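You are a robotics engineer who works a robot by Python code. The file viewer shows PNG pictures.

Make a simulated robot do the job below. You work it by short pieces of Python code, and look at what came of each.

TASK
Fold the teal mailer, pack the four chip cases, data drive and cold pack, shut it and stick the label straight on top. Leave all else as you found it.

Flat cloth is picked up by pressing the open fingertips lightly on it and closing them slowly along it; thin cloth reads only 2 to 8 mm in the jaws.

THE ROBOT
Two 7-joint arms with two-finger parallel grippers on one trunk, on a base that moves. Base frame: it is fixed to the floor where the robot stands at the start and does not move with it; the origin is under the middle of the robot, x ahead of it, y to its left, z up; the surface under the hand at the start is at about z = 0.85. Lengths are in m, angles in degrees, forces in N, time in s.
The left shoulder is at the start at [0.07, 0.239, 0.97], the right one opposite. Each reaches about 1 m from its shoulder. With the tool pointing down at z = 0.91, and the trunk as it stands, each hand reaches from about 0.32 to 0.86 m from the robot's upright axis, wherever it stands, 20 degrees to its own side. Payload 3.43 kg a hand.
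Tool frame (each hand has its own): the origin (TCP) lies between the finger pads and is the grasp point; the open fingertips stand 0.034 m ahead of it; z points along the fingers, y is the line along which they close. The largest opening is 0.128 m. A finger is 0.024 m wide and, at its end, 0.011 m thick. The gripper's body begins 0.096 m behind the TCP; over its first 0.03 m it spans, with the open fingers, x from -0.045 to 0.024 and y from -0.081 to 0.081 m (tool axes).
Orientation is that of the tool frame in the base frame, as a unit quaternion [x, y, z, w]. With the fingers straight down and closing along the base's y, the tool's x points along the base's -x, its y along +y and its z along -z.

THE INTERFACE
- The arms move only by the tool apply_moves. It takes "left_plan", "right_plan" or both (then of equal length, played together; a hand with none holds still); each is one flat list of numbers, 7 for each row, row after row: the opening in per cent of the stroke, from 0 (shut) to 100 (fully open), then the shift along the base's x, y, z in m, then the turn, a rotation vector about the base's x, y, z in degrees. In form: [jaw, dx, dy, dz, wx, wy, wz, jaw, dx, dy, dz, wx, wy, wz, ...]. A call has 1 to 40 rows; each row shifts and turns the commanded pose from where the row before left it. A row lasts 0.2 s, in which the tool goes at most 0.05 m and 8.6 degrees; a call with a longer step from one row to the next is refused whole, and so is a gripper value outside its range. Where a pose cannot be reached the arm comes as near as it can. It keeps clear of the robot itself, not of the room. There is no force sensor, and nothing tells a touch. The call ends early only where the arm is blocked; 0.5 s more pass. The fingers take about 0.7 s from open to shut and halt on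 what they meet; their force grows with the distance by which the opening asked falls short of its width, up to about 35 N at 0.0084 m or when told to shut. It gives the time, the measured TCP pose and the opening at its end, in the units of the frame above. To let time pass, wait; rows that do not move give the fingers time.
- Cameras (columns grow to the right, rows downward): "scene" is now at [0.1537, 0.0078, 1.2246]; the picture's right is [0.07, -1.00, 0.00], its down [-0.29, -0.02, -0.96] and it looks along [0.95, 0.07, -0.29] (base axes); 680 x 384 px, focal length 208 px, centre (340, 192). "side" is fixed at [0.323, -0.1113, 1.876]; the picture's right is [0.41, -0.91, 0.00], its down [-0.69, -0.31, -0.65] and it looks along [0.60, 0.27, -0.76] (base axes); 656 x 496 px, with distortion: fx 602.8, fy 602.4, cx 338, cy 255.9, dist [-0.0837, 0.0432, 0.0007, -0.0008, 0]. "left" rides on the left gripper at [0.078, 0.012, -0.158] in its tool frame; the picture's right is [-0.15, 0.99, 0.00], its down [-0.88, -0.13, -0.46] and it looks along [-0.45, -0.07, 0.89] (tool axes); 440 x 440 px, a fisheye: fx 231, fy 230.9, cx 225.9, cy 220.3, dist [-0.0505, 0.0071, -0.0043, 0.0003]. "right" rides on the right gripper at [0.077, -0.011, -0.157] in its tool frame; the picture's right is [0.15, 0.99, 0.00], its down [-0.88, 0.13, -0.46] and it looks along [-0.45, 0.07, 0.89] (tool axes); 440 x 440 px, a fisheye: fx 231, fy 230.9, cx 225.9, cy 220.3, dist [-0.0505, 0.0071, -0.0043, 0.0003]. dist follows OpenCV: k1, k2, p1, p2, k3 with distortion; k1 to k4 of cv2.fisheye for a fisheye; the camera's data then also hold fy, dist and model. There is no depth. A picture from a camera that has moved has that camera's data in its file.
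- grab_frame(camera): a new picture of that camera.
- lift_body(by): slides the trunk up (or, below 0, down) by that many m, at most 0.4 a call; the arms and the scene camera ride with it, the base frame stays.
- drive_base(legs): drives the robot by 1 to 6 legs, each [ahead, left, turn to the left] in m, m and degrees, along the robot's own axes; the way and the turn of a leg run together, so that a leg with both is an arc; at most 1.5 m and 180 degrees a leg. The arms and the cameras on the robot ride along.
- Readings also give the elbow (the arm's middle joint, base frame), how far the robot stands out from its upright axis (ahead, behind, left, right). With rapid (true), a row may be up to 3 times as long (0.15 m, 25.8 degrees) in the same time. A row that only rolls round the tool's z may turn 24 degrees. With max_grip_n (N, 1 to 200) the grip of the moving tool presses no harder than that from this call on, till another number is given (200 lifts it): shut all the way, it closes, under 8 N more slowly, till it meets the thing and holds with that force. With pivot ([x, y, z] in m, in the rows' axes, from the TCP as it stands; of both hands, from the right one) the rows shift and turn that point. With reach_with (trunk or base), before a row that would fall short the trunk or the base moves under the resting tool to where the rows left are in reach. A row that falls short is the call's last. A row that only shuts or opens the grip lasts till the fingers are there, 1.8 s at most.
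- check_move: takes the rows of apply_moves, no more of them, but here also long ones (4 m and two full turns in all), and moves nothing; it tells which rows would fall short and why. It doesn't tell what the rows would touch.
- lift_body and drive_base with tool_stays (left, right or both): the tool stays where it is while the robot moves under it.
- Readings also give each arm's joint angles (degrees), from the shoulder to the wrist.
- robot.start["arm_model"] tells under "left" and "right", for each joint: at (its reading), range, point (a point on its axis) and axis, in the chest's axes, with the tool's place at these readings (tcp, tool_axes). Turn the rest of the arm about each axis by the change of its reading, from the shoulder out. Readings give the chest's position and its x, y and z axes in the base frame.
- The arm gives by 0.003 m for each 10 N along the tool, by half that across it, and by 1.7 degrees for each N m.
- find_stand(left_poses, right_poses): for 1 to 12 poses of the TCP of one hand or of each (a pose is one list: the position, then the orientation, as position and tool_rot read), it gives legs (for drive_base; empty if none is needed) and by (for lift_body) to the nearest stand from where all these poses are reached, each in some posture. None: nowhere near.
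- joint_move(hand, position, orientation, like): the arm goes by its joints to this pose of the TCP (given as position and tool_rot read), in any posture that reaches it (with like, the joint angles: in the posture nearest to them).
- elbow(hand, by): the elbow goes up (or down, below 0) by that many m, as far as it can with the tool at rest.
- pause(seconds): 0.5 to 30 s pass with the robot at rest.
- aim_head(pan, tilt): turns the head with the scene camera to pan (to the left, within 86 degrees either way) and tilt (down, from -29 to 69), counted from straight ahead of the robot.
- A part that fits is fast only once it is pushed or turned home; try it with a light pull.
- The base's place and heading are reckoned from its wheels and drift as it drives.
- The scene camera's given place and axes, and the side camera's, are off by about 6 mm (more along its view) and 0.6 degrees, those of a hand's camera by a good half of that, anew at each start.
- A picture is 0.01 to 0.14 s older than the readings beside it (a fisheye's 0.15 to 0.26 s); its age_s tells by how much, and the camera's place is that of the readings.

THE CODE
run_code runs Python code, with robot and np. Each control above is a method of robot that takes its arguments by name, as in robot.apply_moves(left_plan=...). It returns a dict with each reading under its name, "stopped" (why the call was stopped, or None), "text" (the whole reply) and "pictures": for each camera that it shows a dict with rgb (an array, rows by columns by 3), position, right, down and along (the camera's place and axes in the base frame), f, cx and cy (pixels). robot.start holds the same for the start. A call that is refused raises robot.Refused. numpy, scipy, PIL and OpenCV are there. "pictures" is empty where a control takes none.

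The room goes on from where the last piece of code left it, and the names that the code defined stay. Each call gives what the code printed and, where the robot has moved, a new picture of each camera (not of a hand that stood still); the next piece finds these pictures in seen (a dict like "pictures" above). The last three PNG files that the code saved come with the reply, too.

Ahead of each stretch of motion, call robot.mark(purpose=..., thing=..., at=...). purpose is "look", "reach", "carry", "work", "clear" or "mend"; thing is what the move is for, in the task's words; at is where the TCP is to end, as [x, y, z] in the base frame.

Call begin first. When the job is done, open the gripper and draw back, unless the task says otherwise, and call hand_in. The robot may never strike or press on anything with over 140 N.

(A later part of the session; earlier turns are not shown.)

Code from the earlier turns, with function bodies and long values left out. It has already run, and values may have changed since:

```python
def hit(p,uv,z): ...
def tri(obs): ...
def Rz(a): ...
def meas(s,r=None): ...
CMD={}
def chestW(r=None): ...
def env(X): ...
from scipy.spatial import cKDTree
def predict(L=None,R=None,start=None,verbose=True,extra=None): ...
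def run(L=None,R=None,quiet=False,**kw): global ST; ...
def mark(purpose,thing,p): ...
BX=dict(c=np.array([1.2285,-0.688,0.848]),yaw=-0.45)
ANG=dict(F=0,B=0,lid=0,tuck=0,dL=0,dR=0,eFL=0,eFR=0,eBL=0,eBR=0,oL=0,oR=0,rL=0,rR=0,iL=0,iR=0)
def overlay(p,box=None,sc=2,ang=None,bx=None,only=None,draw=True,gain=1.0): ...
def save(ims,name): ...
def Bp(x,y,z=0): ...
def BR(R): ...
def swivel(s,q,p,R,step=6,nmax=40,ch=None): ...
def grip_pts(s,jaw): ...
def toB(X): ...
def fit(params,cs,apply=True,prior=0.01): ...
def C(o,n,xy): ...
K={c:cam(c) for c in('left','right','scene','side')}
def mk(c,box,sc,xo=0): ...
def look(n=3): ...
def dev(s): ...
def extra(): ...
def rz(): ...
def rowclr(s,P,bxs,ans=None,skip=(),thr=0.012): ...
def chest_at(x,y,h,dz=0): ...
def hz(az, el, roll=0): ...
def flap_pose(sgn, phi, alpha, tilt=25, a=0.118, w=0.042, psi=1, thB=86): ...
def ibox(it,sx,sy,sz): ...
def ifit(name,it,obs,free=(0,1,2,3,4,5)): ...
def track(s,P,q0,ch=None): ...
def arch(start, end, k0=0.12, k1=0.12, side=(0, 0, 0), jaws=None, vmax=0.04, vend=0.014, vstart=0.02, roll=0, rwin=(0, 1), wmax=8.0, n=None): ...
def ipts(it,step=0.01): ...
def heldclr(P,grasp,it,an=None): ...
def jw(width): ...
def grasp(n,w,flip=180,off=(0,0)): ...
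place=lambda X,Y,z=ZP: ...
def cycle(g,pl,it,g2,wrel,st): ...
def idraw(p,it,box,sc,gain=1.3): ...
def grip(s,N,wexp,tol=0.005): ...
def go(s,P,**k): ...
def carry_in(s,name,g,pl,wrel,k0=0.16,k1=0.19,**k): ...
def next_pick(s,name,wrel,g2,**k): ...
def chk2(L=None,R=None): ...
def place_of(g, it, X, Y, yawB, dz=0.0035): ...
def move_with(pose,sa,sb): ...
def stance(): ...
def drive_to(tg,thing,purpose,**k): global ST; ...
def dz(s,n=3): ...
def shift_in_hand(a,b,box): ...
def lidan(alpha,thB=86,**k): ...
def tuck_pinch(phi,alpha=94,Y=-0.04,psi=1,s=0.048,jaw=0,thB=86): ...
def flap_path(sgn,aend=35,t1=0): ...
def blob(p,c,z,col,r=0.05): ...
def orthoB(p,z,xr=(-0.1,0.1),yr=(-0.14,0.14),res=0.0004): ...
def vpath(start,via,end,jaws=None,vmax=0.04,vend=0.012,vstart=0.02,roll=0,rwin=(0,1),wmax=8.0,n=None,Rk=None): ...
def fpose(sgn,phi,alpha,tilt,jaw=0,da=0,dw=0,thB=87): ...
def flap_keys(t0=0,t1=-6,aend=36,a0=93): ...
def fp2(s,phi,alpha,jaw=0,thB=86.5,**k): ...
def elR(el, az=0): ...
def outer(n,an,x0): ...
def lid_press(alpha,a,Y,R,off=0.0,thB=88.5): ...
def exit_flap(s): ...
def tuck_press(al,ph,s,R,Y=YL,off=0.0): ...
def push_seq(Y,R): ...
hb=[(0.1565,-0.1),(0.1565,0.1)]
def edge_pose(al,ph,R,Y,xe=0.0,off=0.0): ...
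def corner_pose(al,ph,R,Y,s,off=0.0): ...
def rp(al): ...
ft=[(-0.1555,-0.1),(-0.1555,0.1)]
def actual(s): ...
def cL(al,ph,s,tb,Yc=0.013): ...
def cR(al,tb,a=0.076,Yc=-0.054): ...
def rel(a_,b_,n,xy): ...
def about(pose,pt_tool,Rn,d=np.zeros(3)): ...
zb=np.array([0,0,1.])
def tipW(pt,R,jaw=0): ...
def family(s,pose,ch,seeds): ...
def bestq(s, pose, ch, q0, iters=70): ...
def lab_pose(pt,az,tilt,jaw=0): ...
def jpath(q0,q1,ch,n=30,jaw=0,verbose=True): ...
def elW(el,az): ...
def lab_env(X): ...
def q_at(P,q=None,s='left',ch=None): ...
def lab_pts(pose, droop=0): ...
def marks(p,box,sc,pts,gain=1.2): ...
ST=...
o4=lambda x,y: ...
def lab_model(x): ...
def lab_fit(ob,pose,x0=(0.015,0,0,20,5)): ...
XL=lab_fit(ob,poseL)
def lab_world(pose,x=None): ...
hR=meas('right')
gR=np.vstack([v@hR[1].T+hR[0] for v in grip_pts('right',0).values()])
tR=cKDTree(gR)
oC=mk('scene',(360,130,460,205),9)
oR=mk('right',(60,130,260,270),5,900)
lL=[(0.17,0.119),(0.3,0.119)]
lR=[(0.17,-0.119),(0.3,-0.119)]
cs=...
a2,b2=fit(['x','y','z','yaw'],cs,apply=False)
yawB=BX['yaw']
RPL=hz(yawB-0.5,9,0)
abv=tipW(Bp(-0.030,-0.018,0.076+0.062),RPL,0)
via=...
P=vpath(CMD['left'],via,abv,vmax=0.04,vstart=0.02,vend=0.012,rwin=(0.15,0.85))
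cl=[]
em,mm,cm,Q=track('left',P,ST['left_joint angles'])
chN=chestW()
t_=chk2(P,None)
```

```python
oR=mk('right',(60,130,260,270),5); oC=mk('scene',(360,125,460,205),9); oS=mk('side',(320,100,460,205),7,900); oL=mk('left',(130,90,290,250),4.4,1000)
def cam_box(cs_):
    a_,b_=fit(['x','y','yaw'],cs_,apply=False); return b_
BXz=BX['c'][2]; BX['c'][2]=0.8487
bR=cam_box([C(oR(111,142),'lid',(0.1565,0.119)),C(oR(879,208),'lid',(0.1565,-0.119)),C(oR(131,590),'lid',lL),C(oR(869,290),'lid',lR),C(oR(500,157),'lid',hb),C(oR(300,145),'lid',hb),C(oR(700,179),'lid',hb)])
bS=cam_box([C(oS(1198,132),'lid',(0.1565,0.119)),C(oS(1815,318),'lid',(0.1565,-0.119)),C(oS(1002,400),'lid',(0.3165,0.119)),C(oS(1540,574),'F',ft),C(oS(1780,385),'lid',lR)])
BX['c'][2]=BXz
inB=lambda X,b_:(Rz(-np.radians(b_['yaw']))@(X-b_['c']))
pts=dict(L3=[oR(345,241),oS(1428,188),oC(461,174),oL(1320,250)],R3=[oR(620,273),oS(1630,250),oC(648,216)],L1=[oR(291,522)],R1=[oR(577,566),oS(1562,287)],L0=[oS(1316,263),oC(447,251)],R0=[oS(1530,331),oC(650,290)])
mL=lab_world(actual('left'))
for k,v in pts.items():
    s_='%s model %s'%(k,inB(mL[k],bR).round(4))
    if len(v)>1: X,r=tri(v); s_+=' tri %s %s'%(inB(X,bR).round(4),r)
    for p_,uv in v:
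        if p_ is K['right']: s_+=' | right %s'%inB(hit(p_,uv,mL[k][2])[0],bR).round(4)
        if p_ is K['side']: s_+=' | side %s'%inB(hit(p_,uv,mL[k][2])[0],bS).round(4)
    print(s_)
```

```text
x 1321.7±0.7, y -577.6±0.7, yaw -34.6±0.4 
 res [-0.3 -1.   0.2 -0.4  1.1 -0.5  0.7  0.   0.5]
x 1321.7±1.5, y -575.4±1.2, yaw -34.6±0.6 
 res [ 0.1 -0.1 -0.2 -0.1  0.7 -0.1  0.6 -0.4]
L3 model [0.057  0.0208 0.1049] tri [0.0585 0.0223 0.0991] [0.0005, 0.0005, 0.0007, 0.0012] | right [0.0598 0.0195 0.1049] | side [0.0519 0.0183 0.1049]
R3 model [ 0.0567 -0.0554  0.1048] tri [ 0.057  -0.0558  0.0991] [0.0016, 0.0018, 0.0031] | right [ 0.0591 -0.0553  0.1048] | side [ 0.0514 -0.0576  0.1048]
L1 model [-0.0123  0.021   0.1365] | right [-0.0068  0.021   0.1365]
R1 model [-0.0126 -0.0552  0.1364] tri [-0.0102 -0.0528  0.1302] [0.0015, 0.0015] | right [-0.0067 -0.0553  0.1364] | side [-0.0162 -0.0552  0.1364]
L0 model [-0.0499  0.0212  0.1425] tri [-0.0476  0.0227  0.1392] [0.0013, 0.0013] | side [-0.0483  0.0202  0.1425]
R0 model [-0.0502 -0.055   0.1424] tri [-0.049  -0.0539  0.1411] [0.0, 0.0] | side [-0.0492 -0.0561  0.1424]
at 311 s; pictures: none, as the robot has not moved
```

```python
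BX['c']=np.array([1.3218,-0.5777,0.8505]); BX['yaw']=-34.65; yawB=BX['yaw']; xb=BR(np.array([1.,0,0])); yb=BR(np.array([0,1.,0]))
p0=CMD['left'][0].copy(); t0_=toB(p0+dev('left')+RPL[:,2]*0.034); print(t0_.round(4))
dzs=[(-0.008,0),(-0.016,0),(-0.023,0),(-0.029,-0.001),(-0.035,-0.002),(-0.041,-0.003),(-0.046,-0.0035),(0.0865-t0_[2],-0.0037)]
PL=[(p0+zb*a+xb*b,RPL,0) for a,b in dzs]
RPR=elR(87); ZL=lambda X:0.0743-0.002+0.04*(X+0.002)   # lid top in the box frame
def prs(X,h,Y=-0.0175): return tipW(Bp(X,Y,ZL(X)+h)+np.array([-0.0015,0.0005,0]),RPR,0)
PR=arch(CMD['right'],prs(0.039,0.02),0.0,0.035,n=len(PL),vmax=0.03,vstart=0.012,vend=0.01)
print(len(PR),[toB(a[0]+a[1][:,2]*0.034).round(3) for a in PR]); print(rowclr('left',PL[-1:],BX,ANG,thr=0.02))
predict(PL,PR); t_=chk2(PL,PR); print(t_)
if 'every row' in t_:
    mark('carry','label',PL[-1][0]); run(PL,PR); print(dev('left'),dev('right'),extra())
    look(4); KL8=dict(K)
    save([overlay(K['right'],(70,110,350,290),4,draw=False,gain=1.1),overlay(K['left'],(160,110,300,260),5,draw=False,gain=1.2)],'h.png')
    save([overlay(K['scene'],(360,125,460,205),9,draw=False,gain=1.0),overlay(K['side'],(320,100,460,205),7,draw=False,gain=1.0)],'i.png')
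```

```text
[-0.03   -0.0173  0.1375]
8 [array([ 0.061, -0.094,  0.172]), array([ 0.057, -0.081,  0.164]), array([ 0.052, -0.065,  0.153]), array([ 0.047, -0.049,  0.141]), array([ 0.042, -0.034,  0.127]), array([ 0.039, -0.023,  0.114]), array([ 0.038, -0.018,  0.102]), array([ 0.037, -0.018,  0.094])]
[(0, {'F': 0.003, 'lid': 0.003, 'tuck': 0.007})]
rows 8 close: {'larm:pegs': (0.056, 7), 'lbody:table': (0.04, 7), 'hands': (0.056, 6)}
  left q [  62.  -13. -103.   70.  -21.  -65.   11.] elbow [ 1.102 -0.097  1.075] ikerr 0.0001
  right q [ 89.  33. -98.  58. -88.  80.  48.] elbow [ 0.998 -0.646  1.259] ikerr 0.0001
every row is in reach
t 313.7
  left p [ 1.2566 -0.5545  0.9429] dev [-0.3  0.4  0. ] cam [-0.4  1.1 -1.8] deg [ 0.1  0.2 -0.2] open 0.0002 q [  62  -13 -103   71  -20  -66   11] el [ 1.1  -0.09  1.08]
  right p [ 1.3419 -0.613   0.9796] dev [ 0.9 -0.2  1.2] cam [1.8 0.7 0.1] deg [-0.2 -0.2 -0.1] open 0.0 q [ 89  34 -98  60 -89  80  48] el [ 0.99 -0.65  1.26]
[-0.0004  0.0007 -0.0009] [0.0013 0.0002 0.0007] []
at 314 s; pictures: scene, right, left, side, h.png, i.png
```

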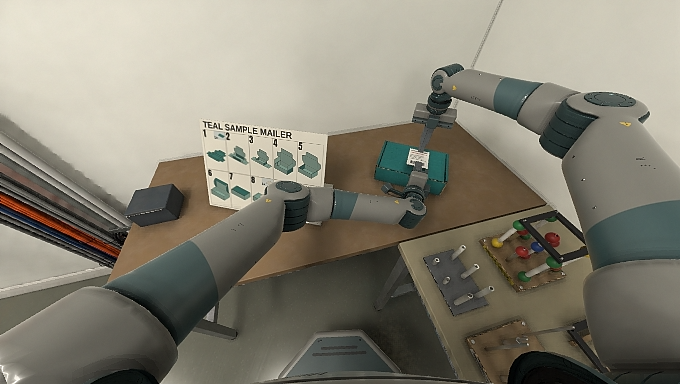

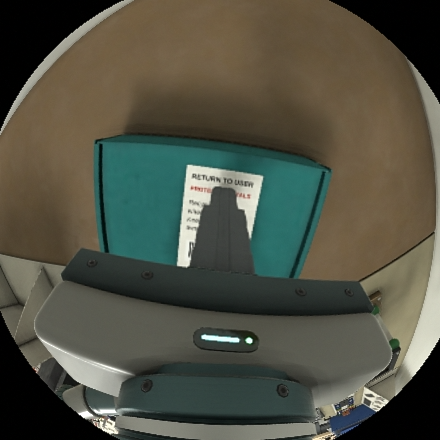

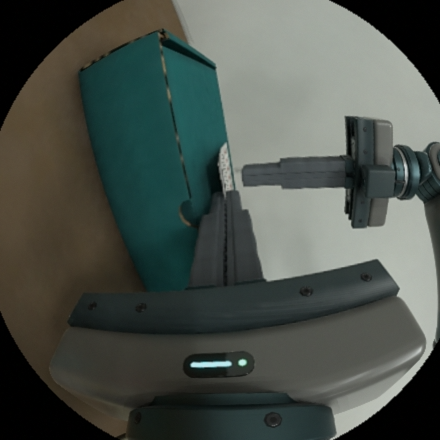

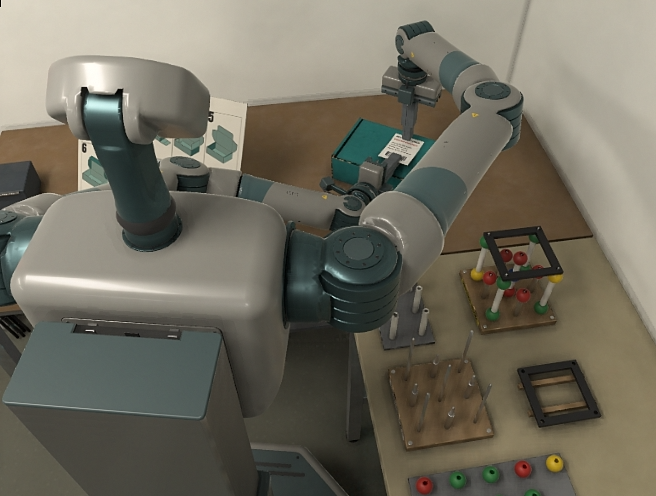

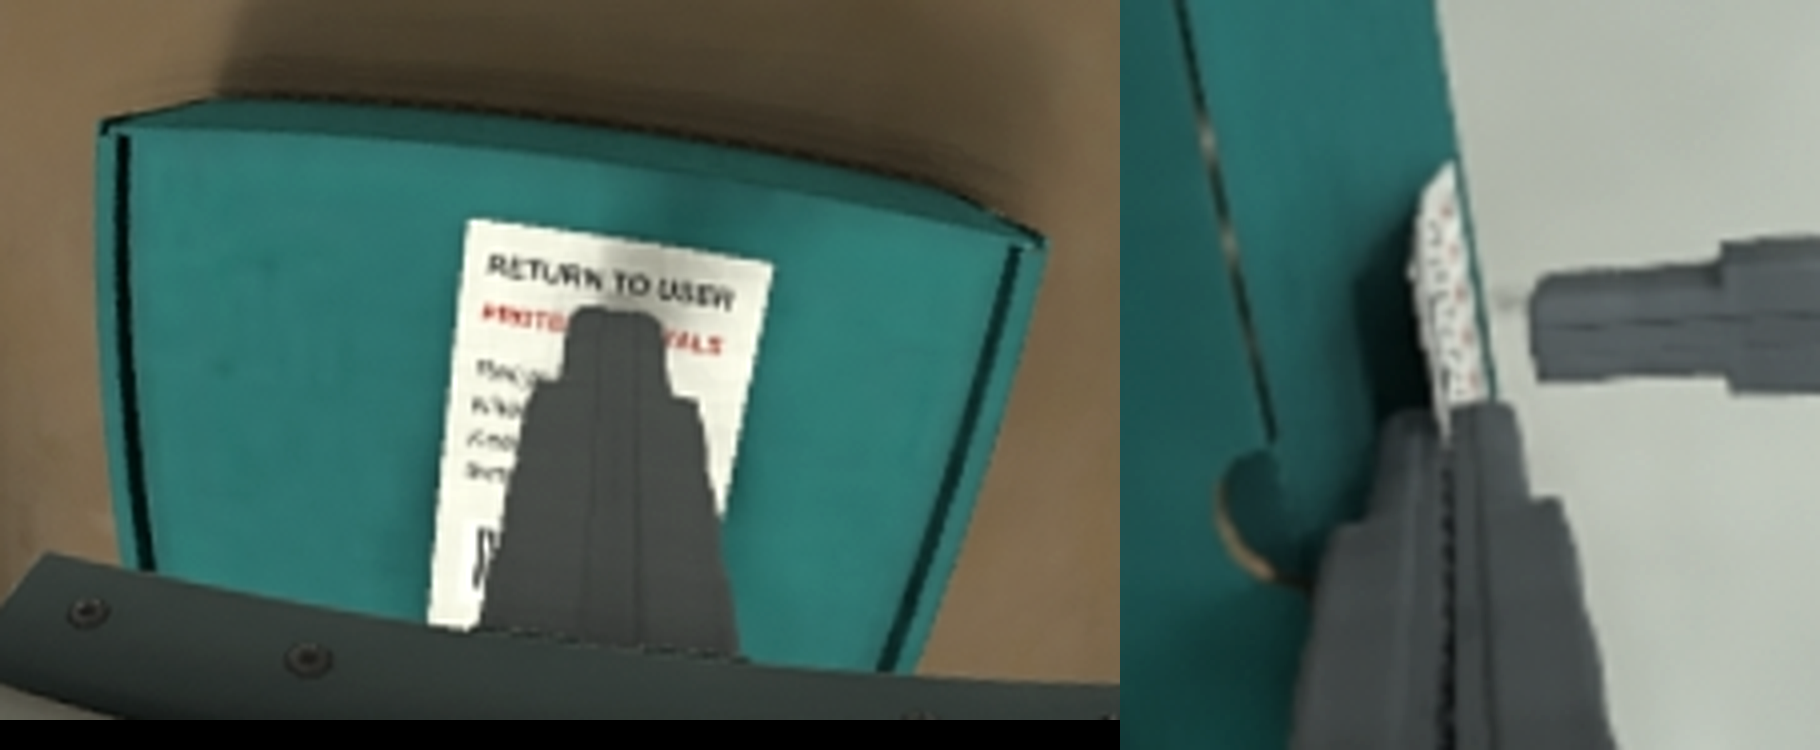

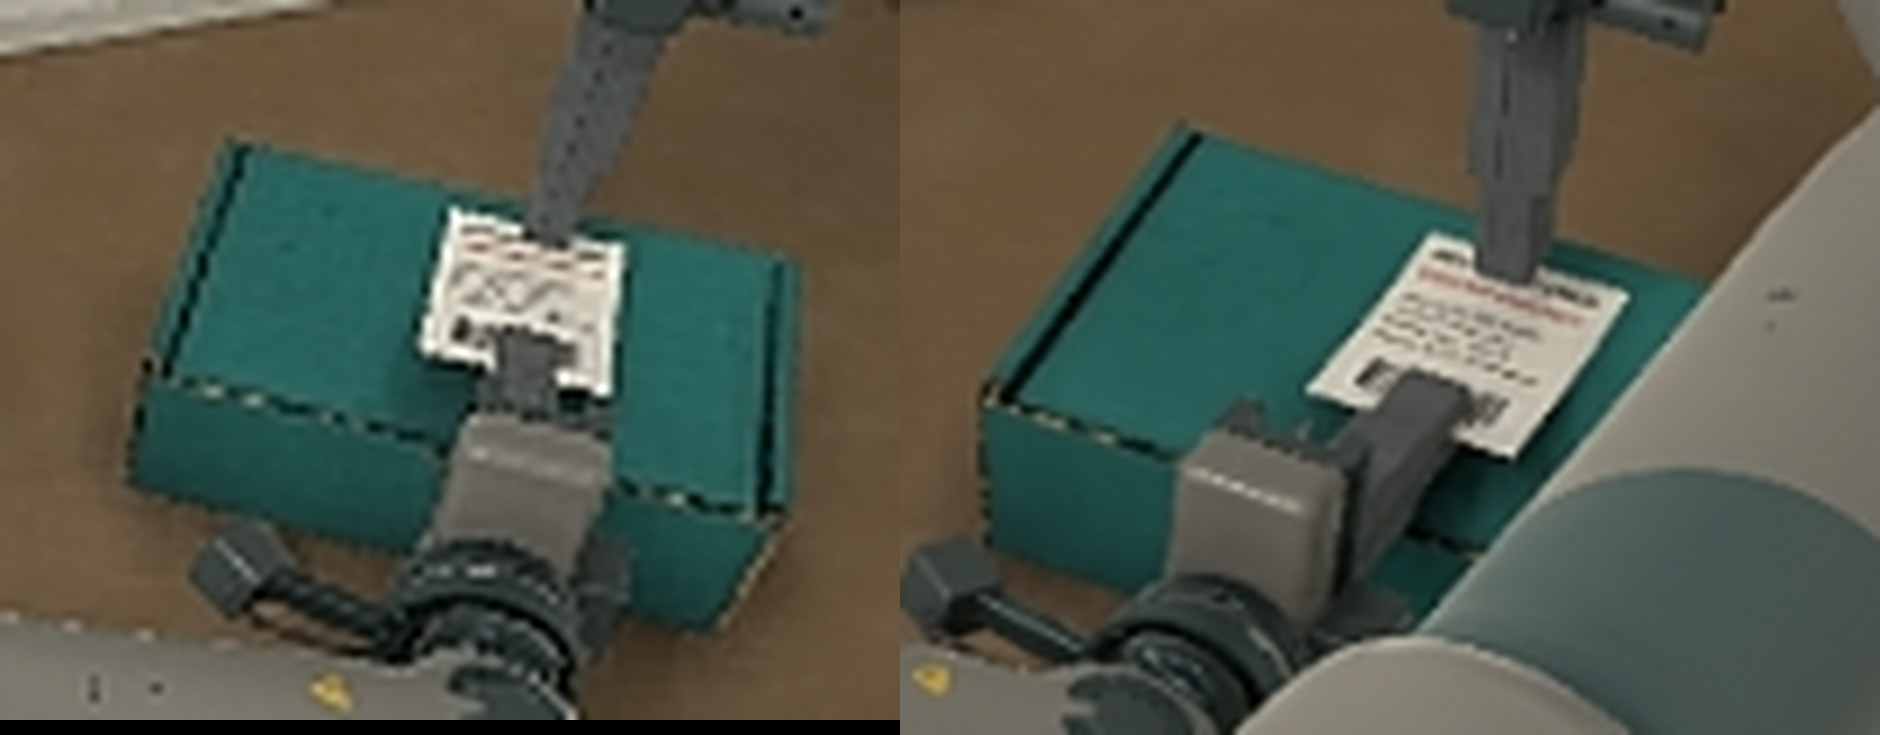

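```python
oR=mk('right',(70,110,350,290),4)
def hB(o_,z): return toB(hit(o_[0],o_[1],z)[0])
for z in (0.9225,0.9245):
    a=hB(oR(467,219),z); b=hB(oR(775,263),z); c=hB(oR(124,134),z+0.001); d=hB(oR(1016,247),z+0.001)
    print(z,'label far edge',a.round(4),b.round(4),'ang %.2f'%np.degrees(np.arctan2((a-b)[0],(a-b)[1])),'| lid hinge',c.round(4),d.round(4),'ang %.2f'%np.degrees(np.arctan2((c-d)[0],(c-d)[1])))
```

```text
0.9225 label far edge [0.0621 0.023  0.072 ] [ 0.0622 -0.0541  0.072 ] ang -0.00 | lid hinge [0.0782 0.1207 0.073 ] [ 0.0792 -0.1175  0.073 ] ang -0.24
0.9245 label far edge [0.0625 0.0227 0.074 ] [ 0.0626 -0.0537  0.074 ] ang -0.00 | lid hinge [0.0784 0.1196 0.075 ] [ 0.0794 -0.1165  0.075 ] ang -0.24
at 314 s; pictures: none, as the robot has not moved
```

```python
PR=[prs(0.041,0.012),prs(0.042,0.005),prs(0.042,0.001),prs(0.042,-0.002),prs(0.042,-0.004)]
mark('work','label (press it on)',PR[-1][0]); run(None,PR); print(dev('left'),dev('right'),extra())
look(3); KL9=dict(K)
save([overlay(K['right'],(70,110,350,290),4,draw=False,gain=1.1),overlay(K['left'],(160,110,300,260),5,draw=False,gain=1.2)],'j.png')
```

```text
t 314.9
  left p [ 1.2569 -0.5546  0.9427] dev [-0.1  0.3 -0.2] cam [-0.3  1.1 -1.2] deg [ 0.1  0.2 -0.2] open 0.0002 q [  62  -13 -103   71  -20  -65   11] el [ 1.1  -0.09  1.07]
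  right p [ 1.345  -0.6135  0.9603] dev [1.6 1.  5.8] cam [0.7 1.6 4.9] deg [-0.1 -0.1 -0.5] open 0.0 q [ 88  33 -98  58 -89  79  48] el [ 1.   -0.64  1.25]
[-0.0002  0.0007 -0.0007] [0.0011 0.0013 0.0054] []
at 315 s; pictures: scene, right, side, j.png
```

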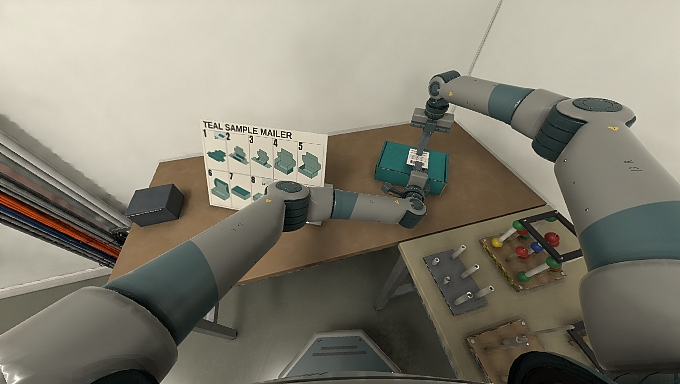

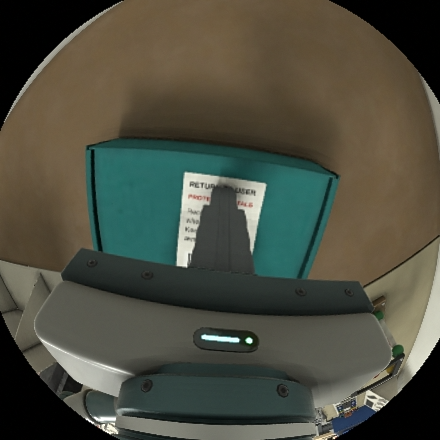

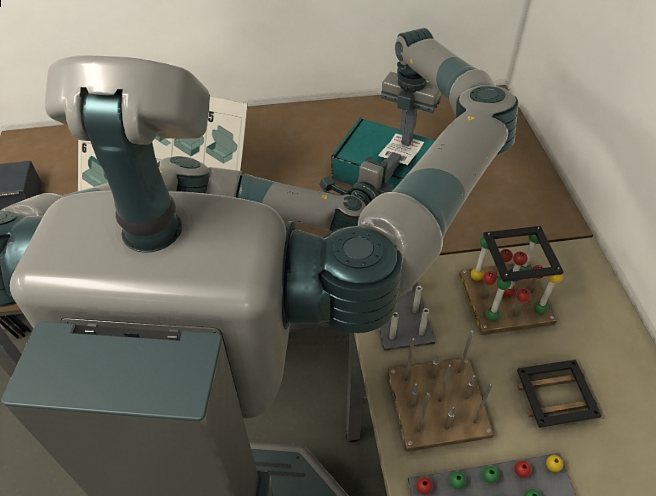

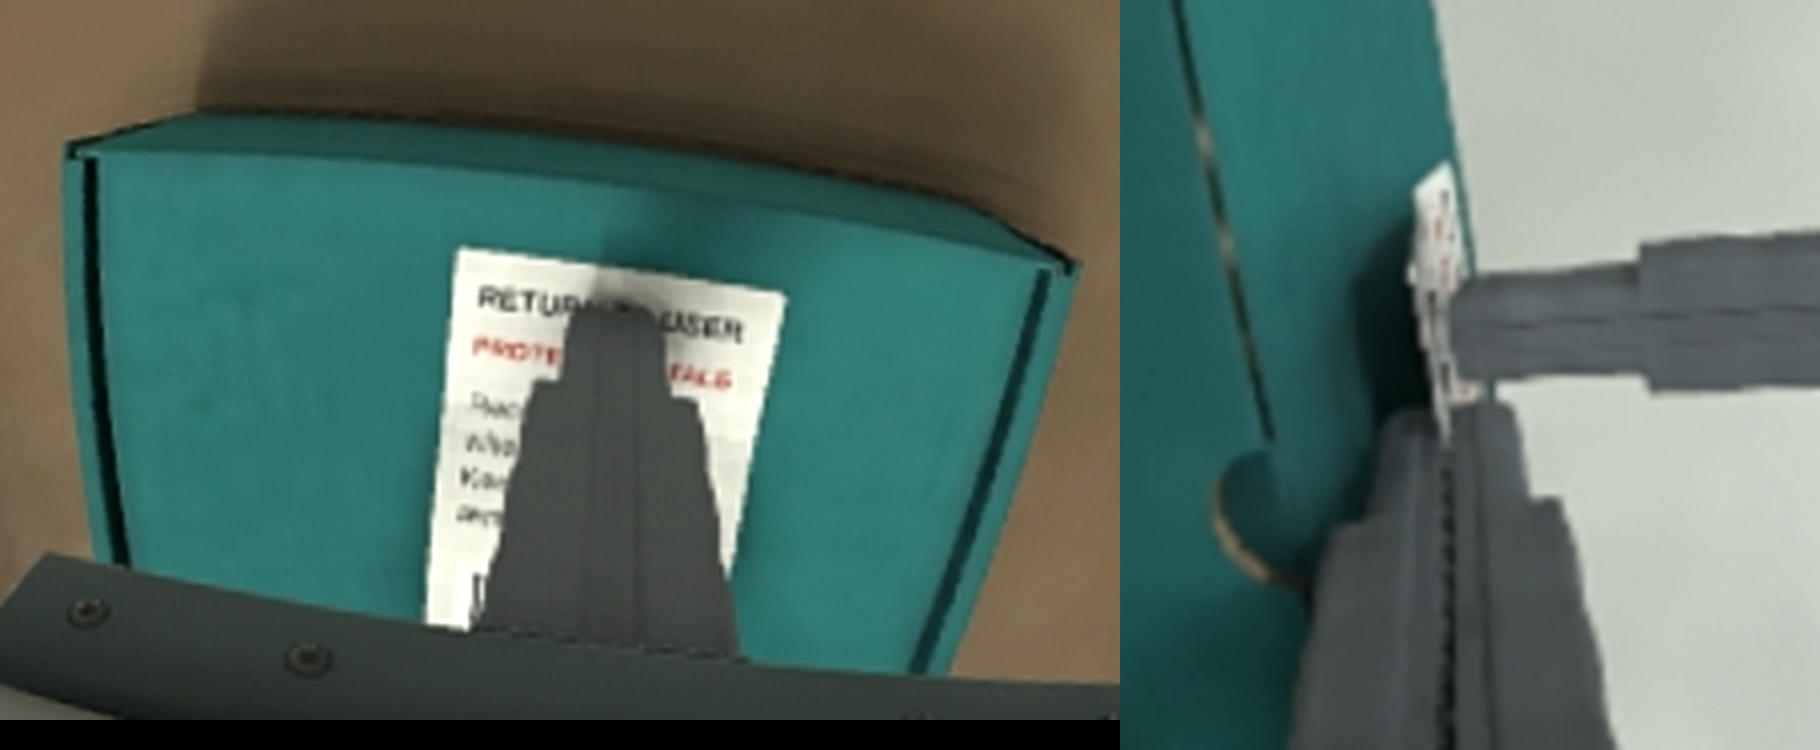

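```python
p0=CMD['left'][0].copy()
PL=[(p0+zb*0.002,RPL,5),(p0+zb*0.003,RPL,6),(p0+zb*0.0035-xb*0.008,RPL,6),(p0+zb*0.004-xb*0.019,RPL,6),(p0+zb*0.006-xb*0.031,RPL,6),(p0+zb*0.013-xb*0.044,RPL,6)]
print(rowclr('left',PL,BX,ANG,thr=0.006)); predict(PL,None); t_=chk2(PL,None); print(t_)
if 'every row' in t_:
    mark('clear','label',PL[-1][0]); run(PL,None); print(dev('left'),dev('right'),extra())
    look(3); KL10=dict(K)
    save([overlay(K['right'],(70,110,350,290),4,draw=False,gain=1.1),overlay(K['left'],(150,110,290,260),5,draw=False,gain=1.2)],'k.png')
    save([overlay(K['scene'],(360,125,460,205),9,draw=False,gain=1.0),overlay(K['side'],(320,100,460,205),7,draw=False,gain=1.0)],'l.png')
```

```text
[(0, {'F': 0.002, 'lid': 0.002, 'tuck': 0.006}), (1, {'F': 0.003, 'lid': 0.002, 'tuck': 0.006}), (2, {'F': 0.002, 'lid': 0.003, 'tuck': 0.006}), (3, {'F': 0.005, 'lid': 0.004}), (4, {'F': 0.006})]
rows 6 close: {'larm:pegs': (0.048, 4), 'lbody:table': (0.042, 0), 'hands': (0.057, 1)}
  left q [  62.  -10. -103.   81.  -20.  -73.    9.] elbow [ 1.112 -0.076  1.072] ikerr 0.0
every row is in reach
t 317.0
  left p [ 1.2211 -0.529   0.956 ] dev [0.3 0.8 0.1] cam [-0.3  1.1 -1.2] deg [ 0.1  0.2 -0.2] open 0.0085 q [  62  -10 -103   82  -20  -73    8] el [ 1.11 -0.07  1.07]
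  right p [ 1.345  -0.6135  0.9602] dev [1.6 1.  5.7] cam [0.8 1.6 4.9] deg [ 0.   0.1 -0.6] open 0.0 q [ 88  33 -98  57 -89  79  48] el [ 1.   -0.64  1.25]
[ 0.      0.001  -0.0005] [0.0012 0.0013 0.0053] []
at 317 s; pictures: scene, left, side, k.png, l.png
```

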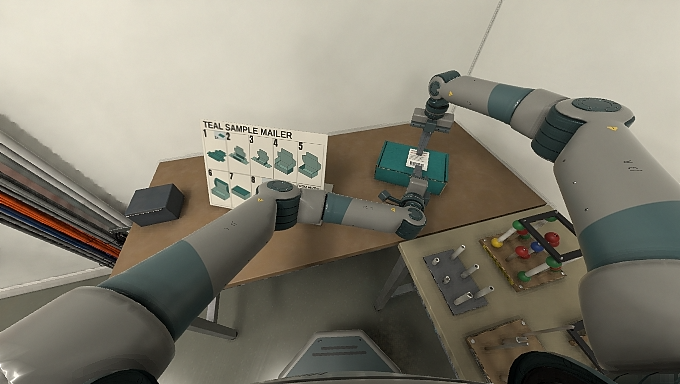

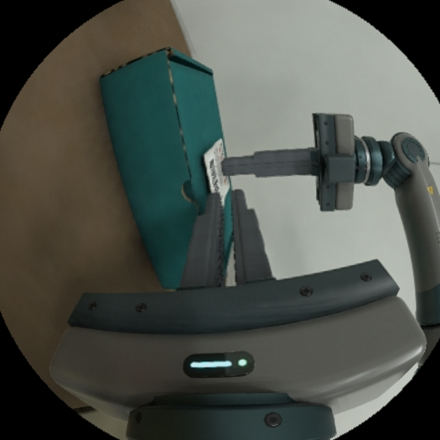

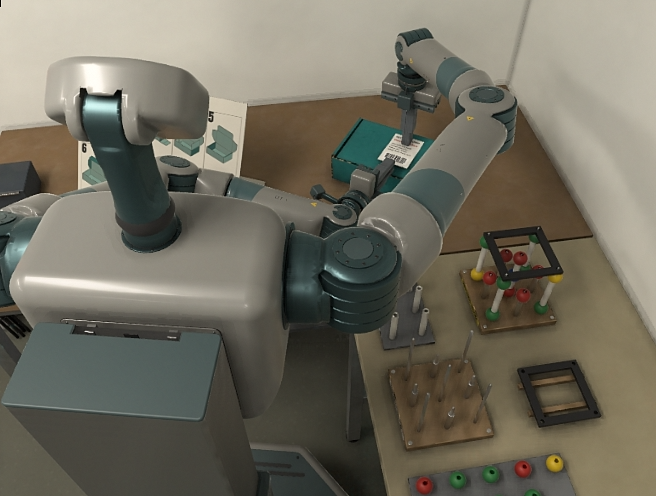

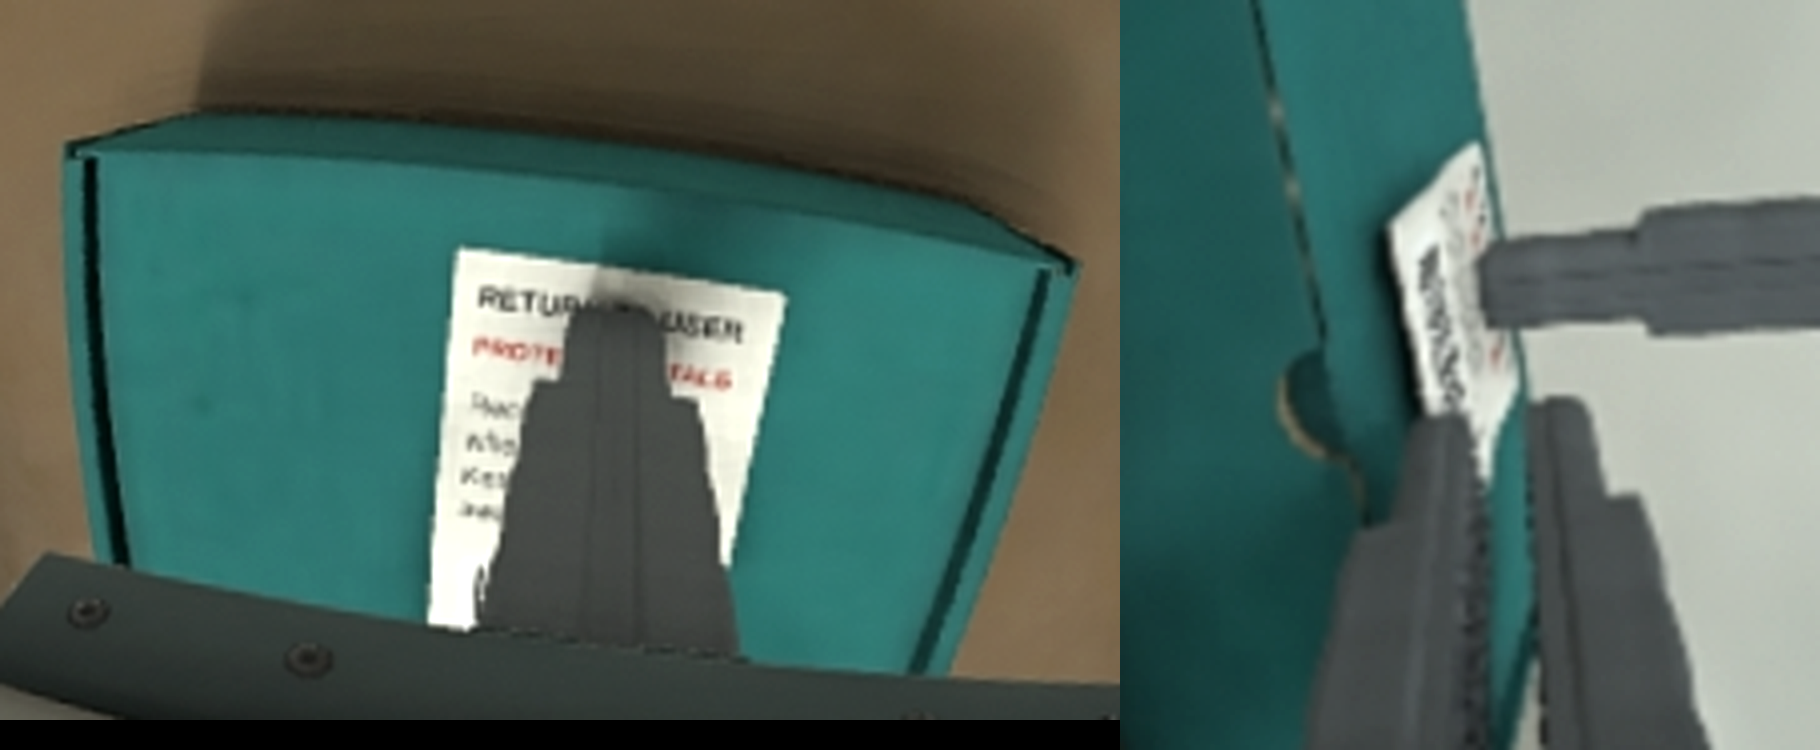

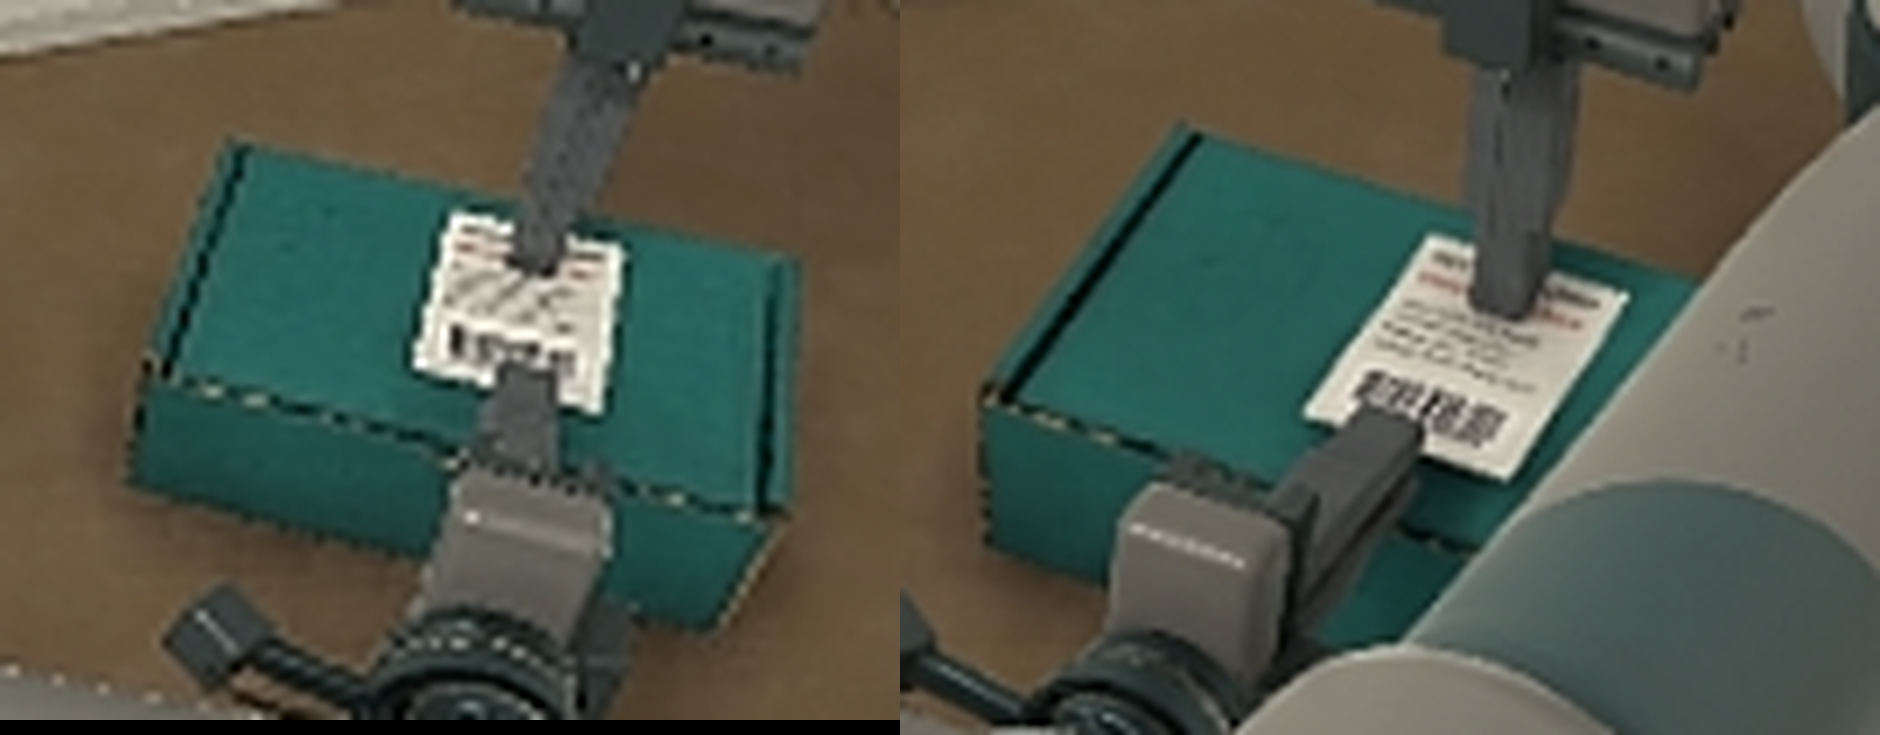

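```python
seq=[(0.042,0.003),(0.031,0.010),(0.013,0.010),(0.005,0.004),(0.005,-0.001),(0.005,-0.004),(0.005,-0.004),(0.005,-0.004),(0.005,0.003),(-0.008,0.011),(-0.027,0.012),(-0.035,0.005),(-0.035,-0.001),(-0.035,-0.004),(-0.035,-0.004)]
PR=[prs(*a) for a in seq]
backL=tipW(Bp(-0.145,0.02,0.15),hz(yawB,12,0),70)
PL=arch(CMD['left'],backL,-xb*0.02+zb*0.012,0.0,jaws=([0,0.35,1],[6,6,70]),vmax=0.016,vstart=0.01,vend=0.008)
print(len(PL),rowclr('left',PL,BX,ANG,thr=0.015)); predict(PL,PR); t_=chk2(PL,PR); print(t_)
if 'every row' in t_:
    mark('work','label (press it on)',PR[-1][0]); run(PL,PR); print(dev('left'),dev('right'),extra())
    look(3); KL11=dict(K)
    save([overlay(K['right'],(70,70,350,290),3.5,draw=False,gain=1.1),overlay(K['left'],(130,100,270,250),5,draw=False,gain=1.2)],'m.png')
    save([overlay(K['scene'],(360,125,460,205),9,draw=False,gain=1.0),overlay(K['side'],(320,100,460,205),7,draw=False,gain=1.0)],'n.png')
```

```text
7 []
rows 15 close: {'larm:pegs': (0.055, 0), 'hands': (0.045, 14)}
  left q [  65.   -2. -101.  103.  -14.  -86.    2.] elbow [ 1.144 -0.026  1.09 ] ikerr 0.0001
  right q [ 88.  40. -99.  79. -93.  77.  62.] elbow [ 0.96  -0.683  1.252] ikerr 0.0001
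every row is in reach
t 320.1
  left p [ 1.1865 -0.4596  1.0083] dev [-0.   0.3  0.7] cam [-0.3  2.3 -0.3] deg [ 0.  -0.4 -0.1] open 0.0891 q [  65   -2 -100  104  -15  -86    2] el [ 1.14 -0.02  1.09]
  right p [ 1.2827 -0.5699  0.9594] dev [2.6 0.8 8. ] cam [ 1.5 -0.2  6.5] deg [-0.1 -0.3 -0.5] open 0.0 q [ 88  40 -99  80 -93  78  63] el [ 0.96 -0.68  1.26]
[-0.0002  0.0013  0.0002] [0.002  0.0003 0.0072] []
at 320 s; pictures: scene, right, left, side, m.png, n.png
```

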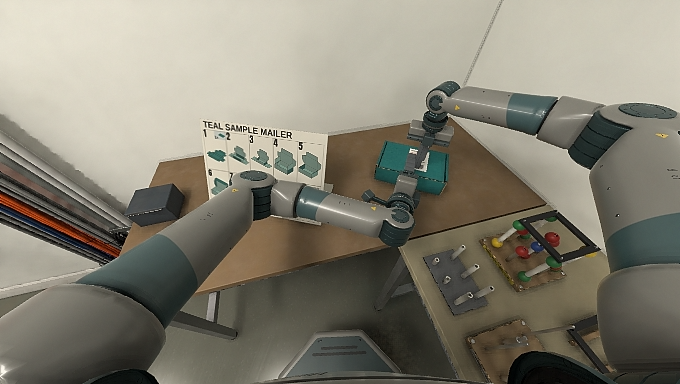

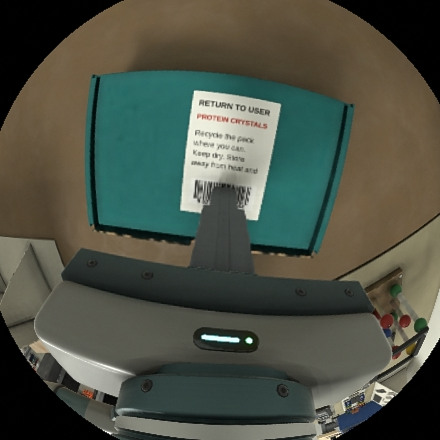

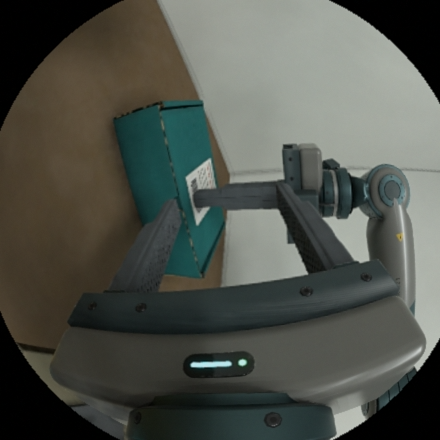

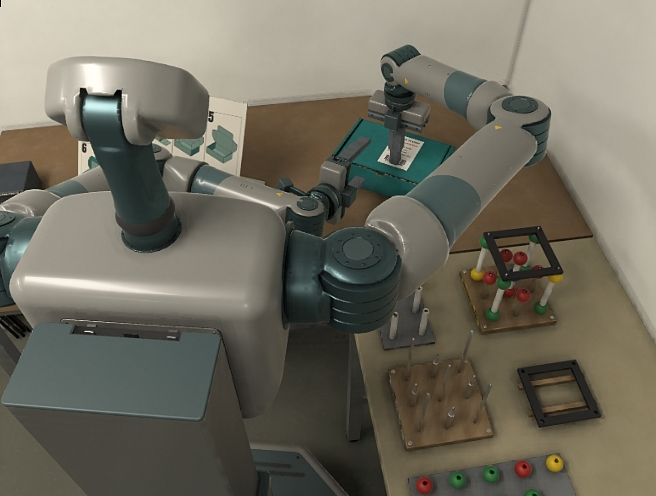

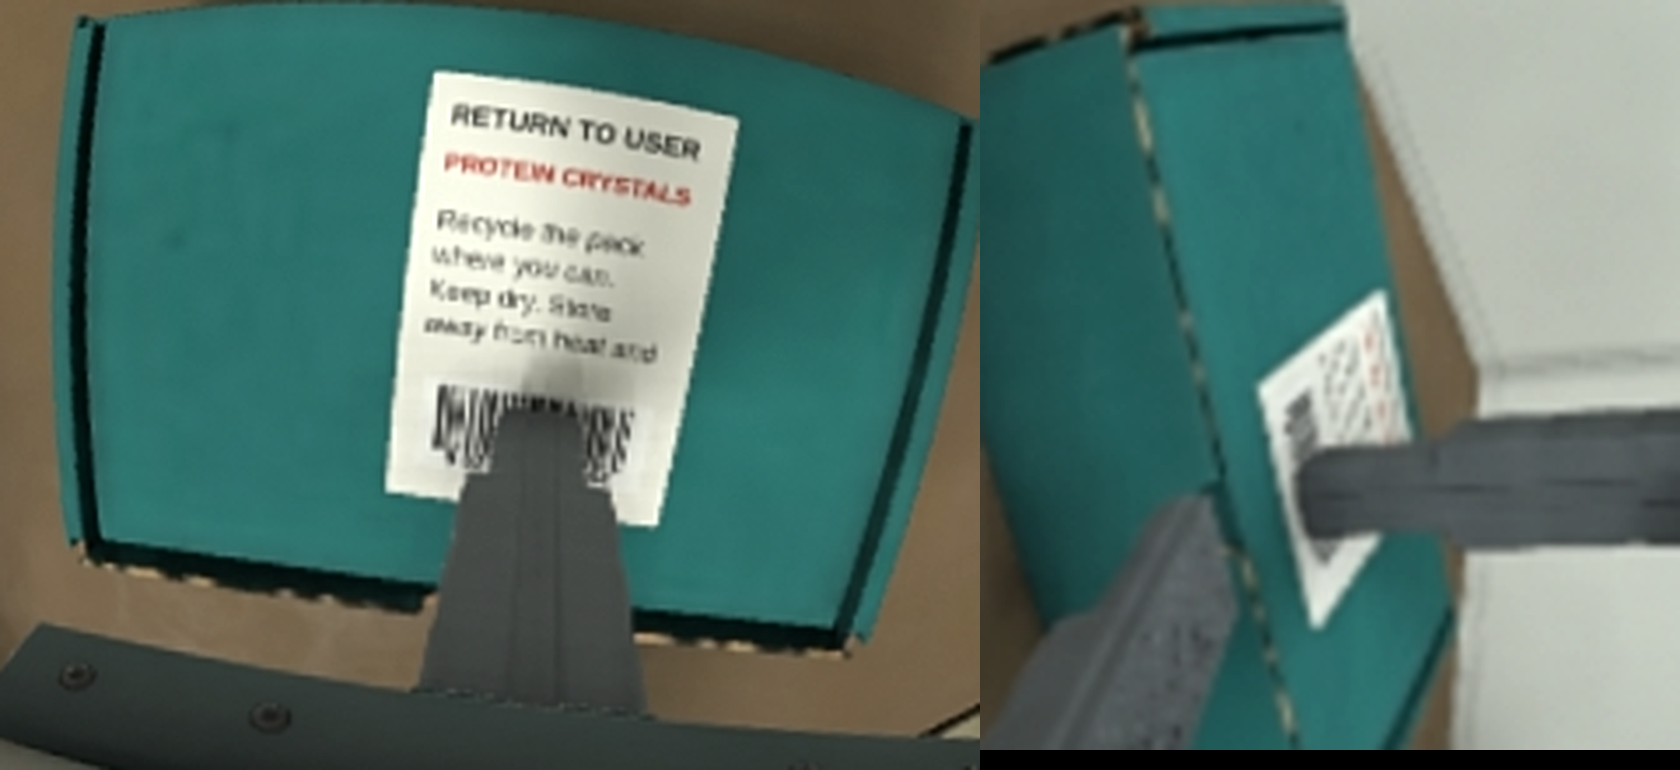

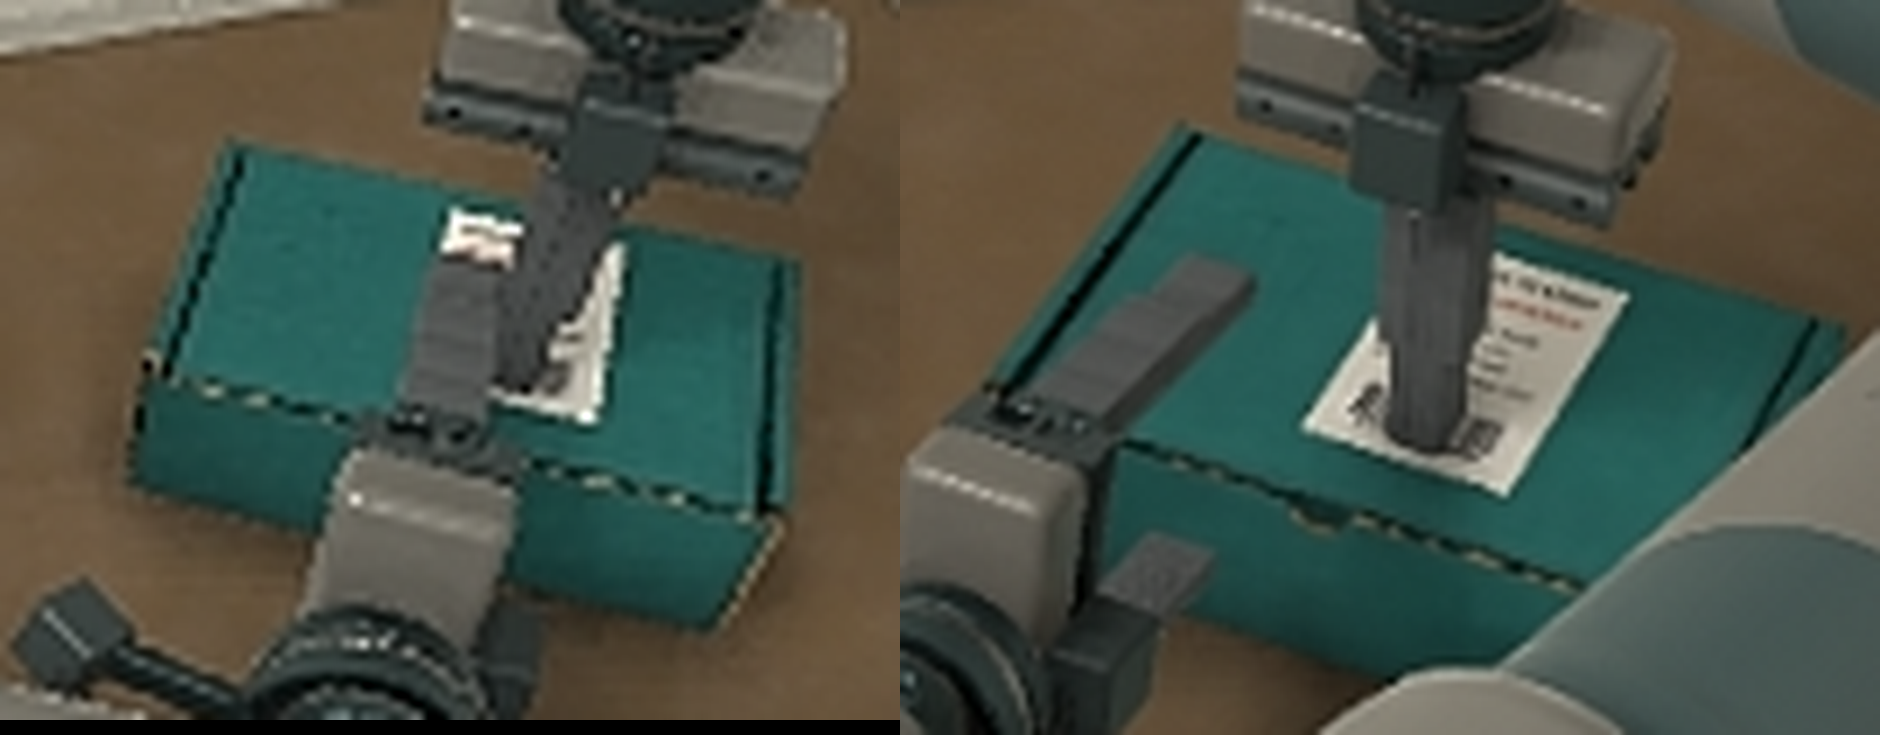

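```python
PR=[prs(-0.035,0.004),prs(-0.035,0.016),prs(-0.035,0.034,-0.021)]
mark('clear','label',PR[-1][0]); run(None,PR); print(dev('right'),extra())
look(4); KL12=dict(K)
save([overlay(KL11['left'],(165,140,235,240),9,draw=False,gain=1.2),overlay(K['left'],(165,140,235,240),9,draw=False,gain=1.2)],'o.png')
save([overlay(KL11['side'],(365,125,440,185),12,draw=False,gain=1.0),overlay(K['side'],(365,125,440,185),12,draw=False,gain=1.0)],'p.png')
save([orthoB(K['right'],0.9235)],'q.png')
```

```text
t 321.3
  left p [ 1.187  -0.4585  1.0073] dev [ 0.4  1.4 -0.3] cam [ 1.   1.1 -1.9] deg [ 0.3 -0.3 -0.3] open 0.0891 q [  65   -2 -100  104  -15  -86    2] el [ 1.14 -0.02  1.09]
  right p [ 1.2812 -0.575   0.9929] dev [ 3.1 -1.5  3.5] cam [ 1.  -1.8  3.2] deg [-0.2 -0.2 -0.5] open 0.0 q [ 92  41 -99  81 -91  81  63] el [ 0.95 -0.68  1.27]
[ 0.002  -0.0016  0.0033] []
at 321 s; pictures: scene, right, side, o.png, p.png, q.png
```

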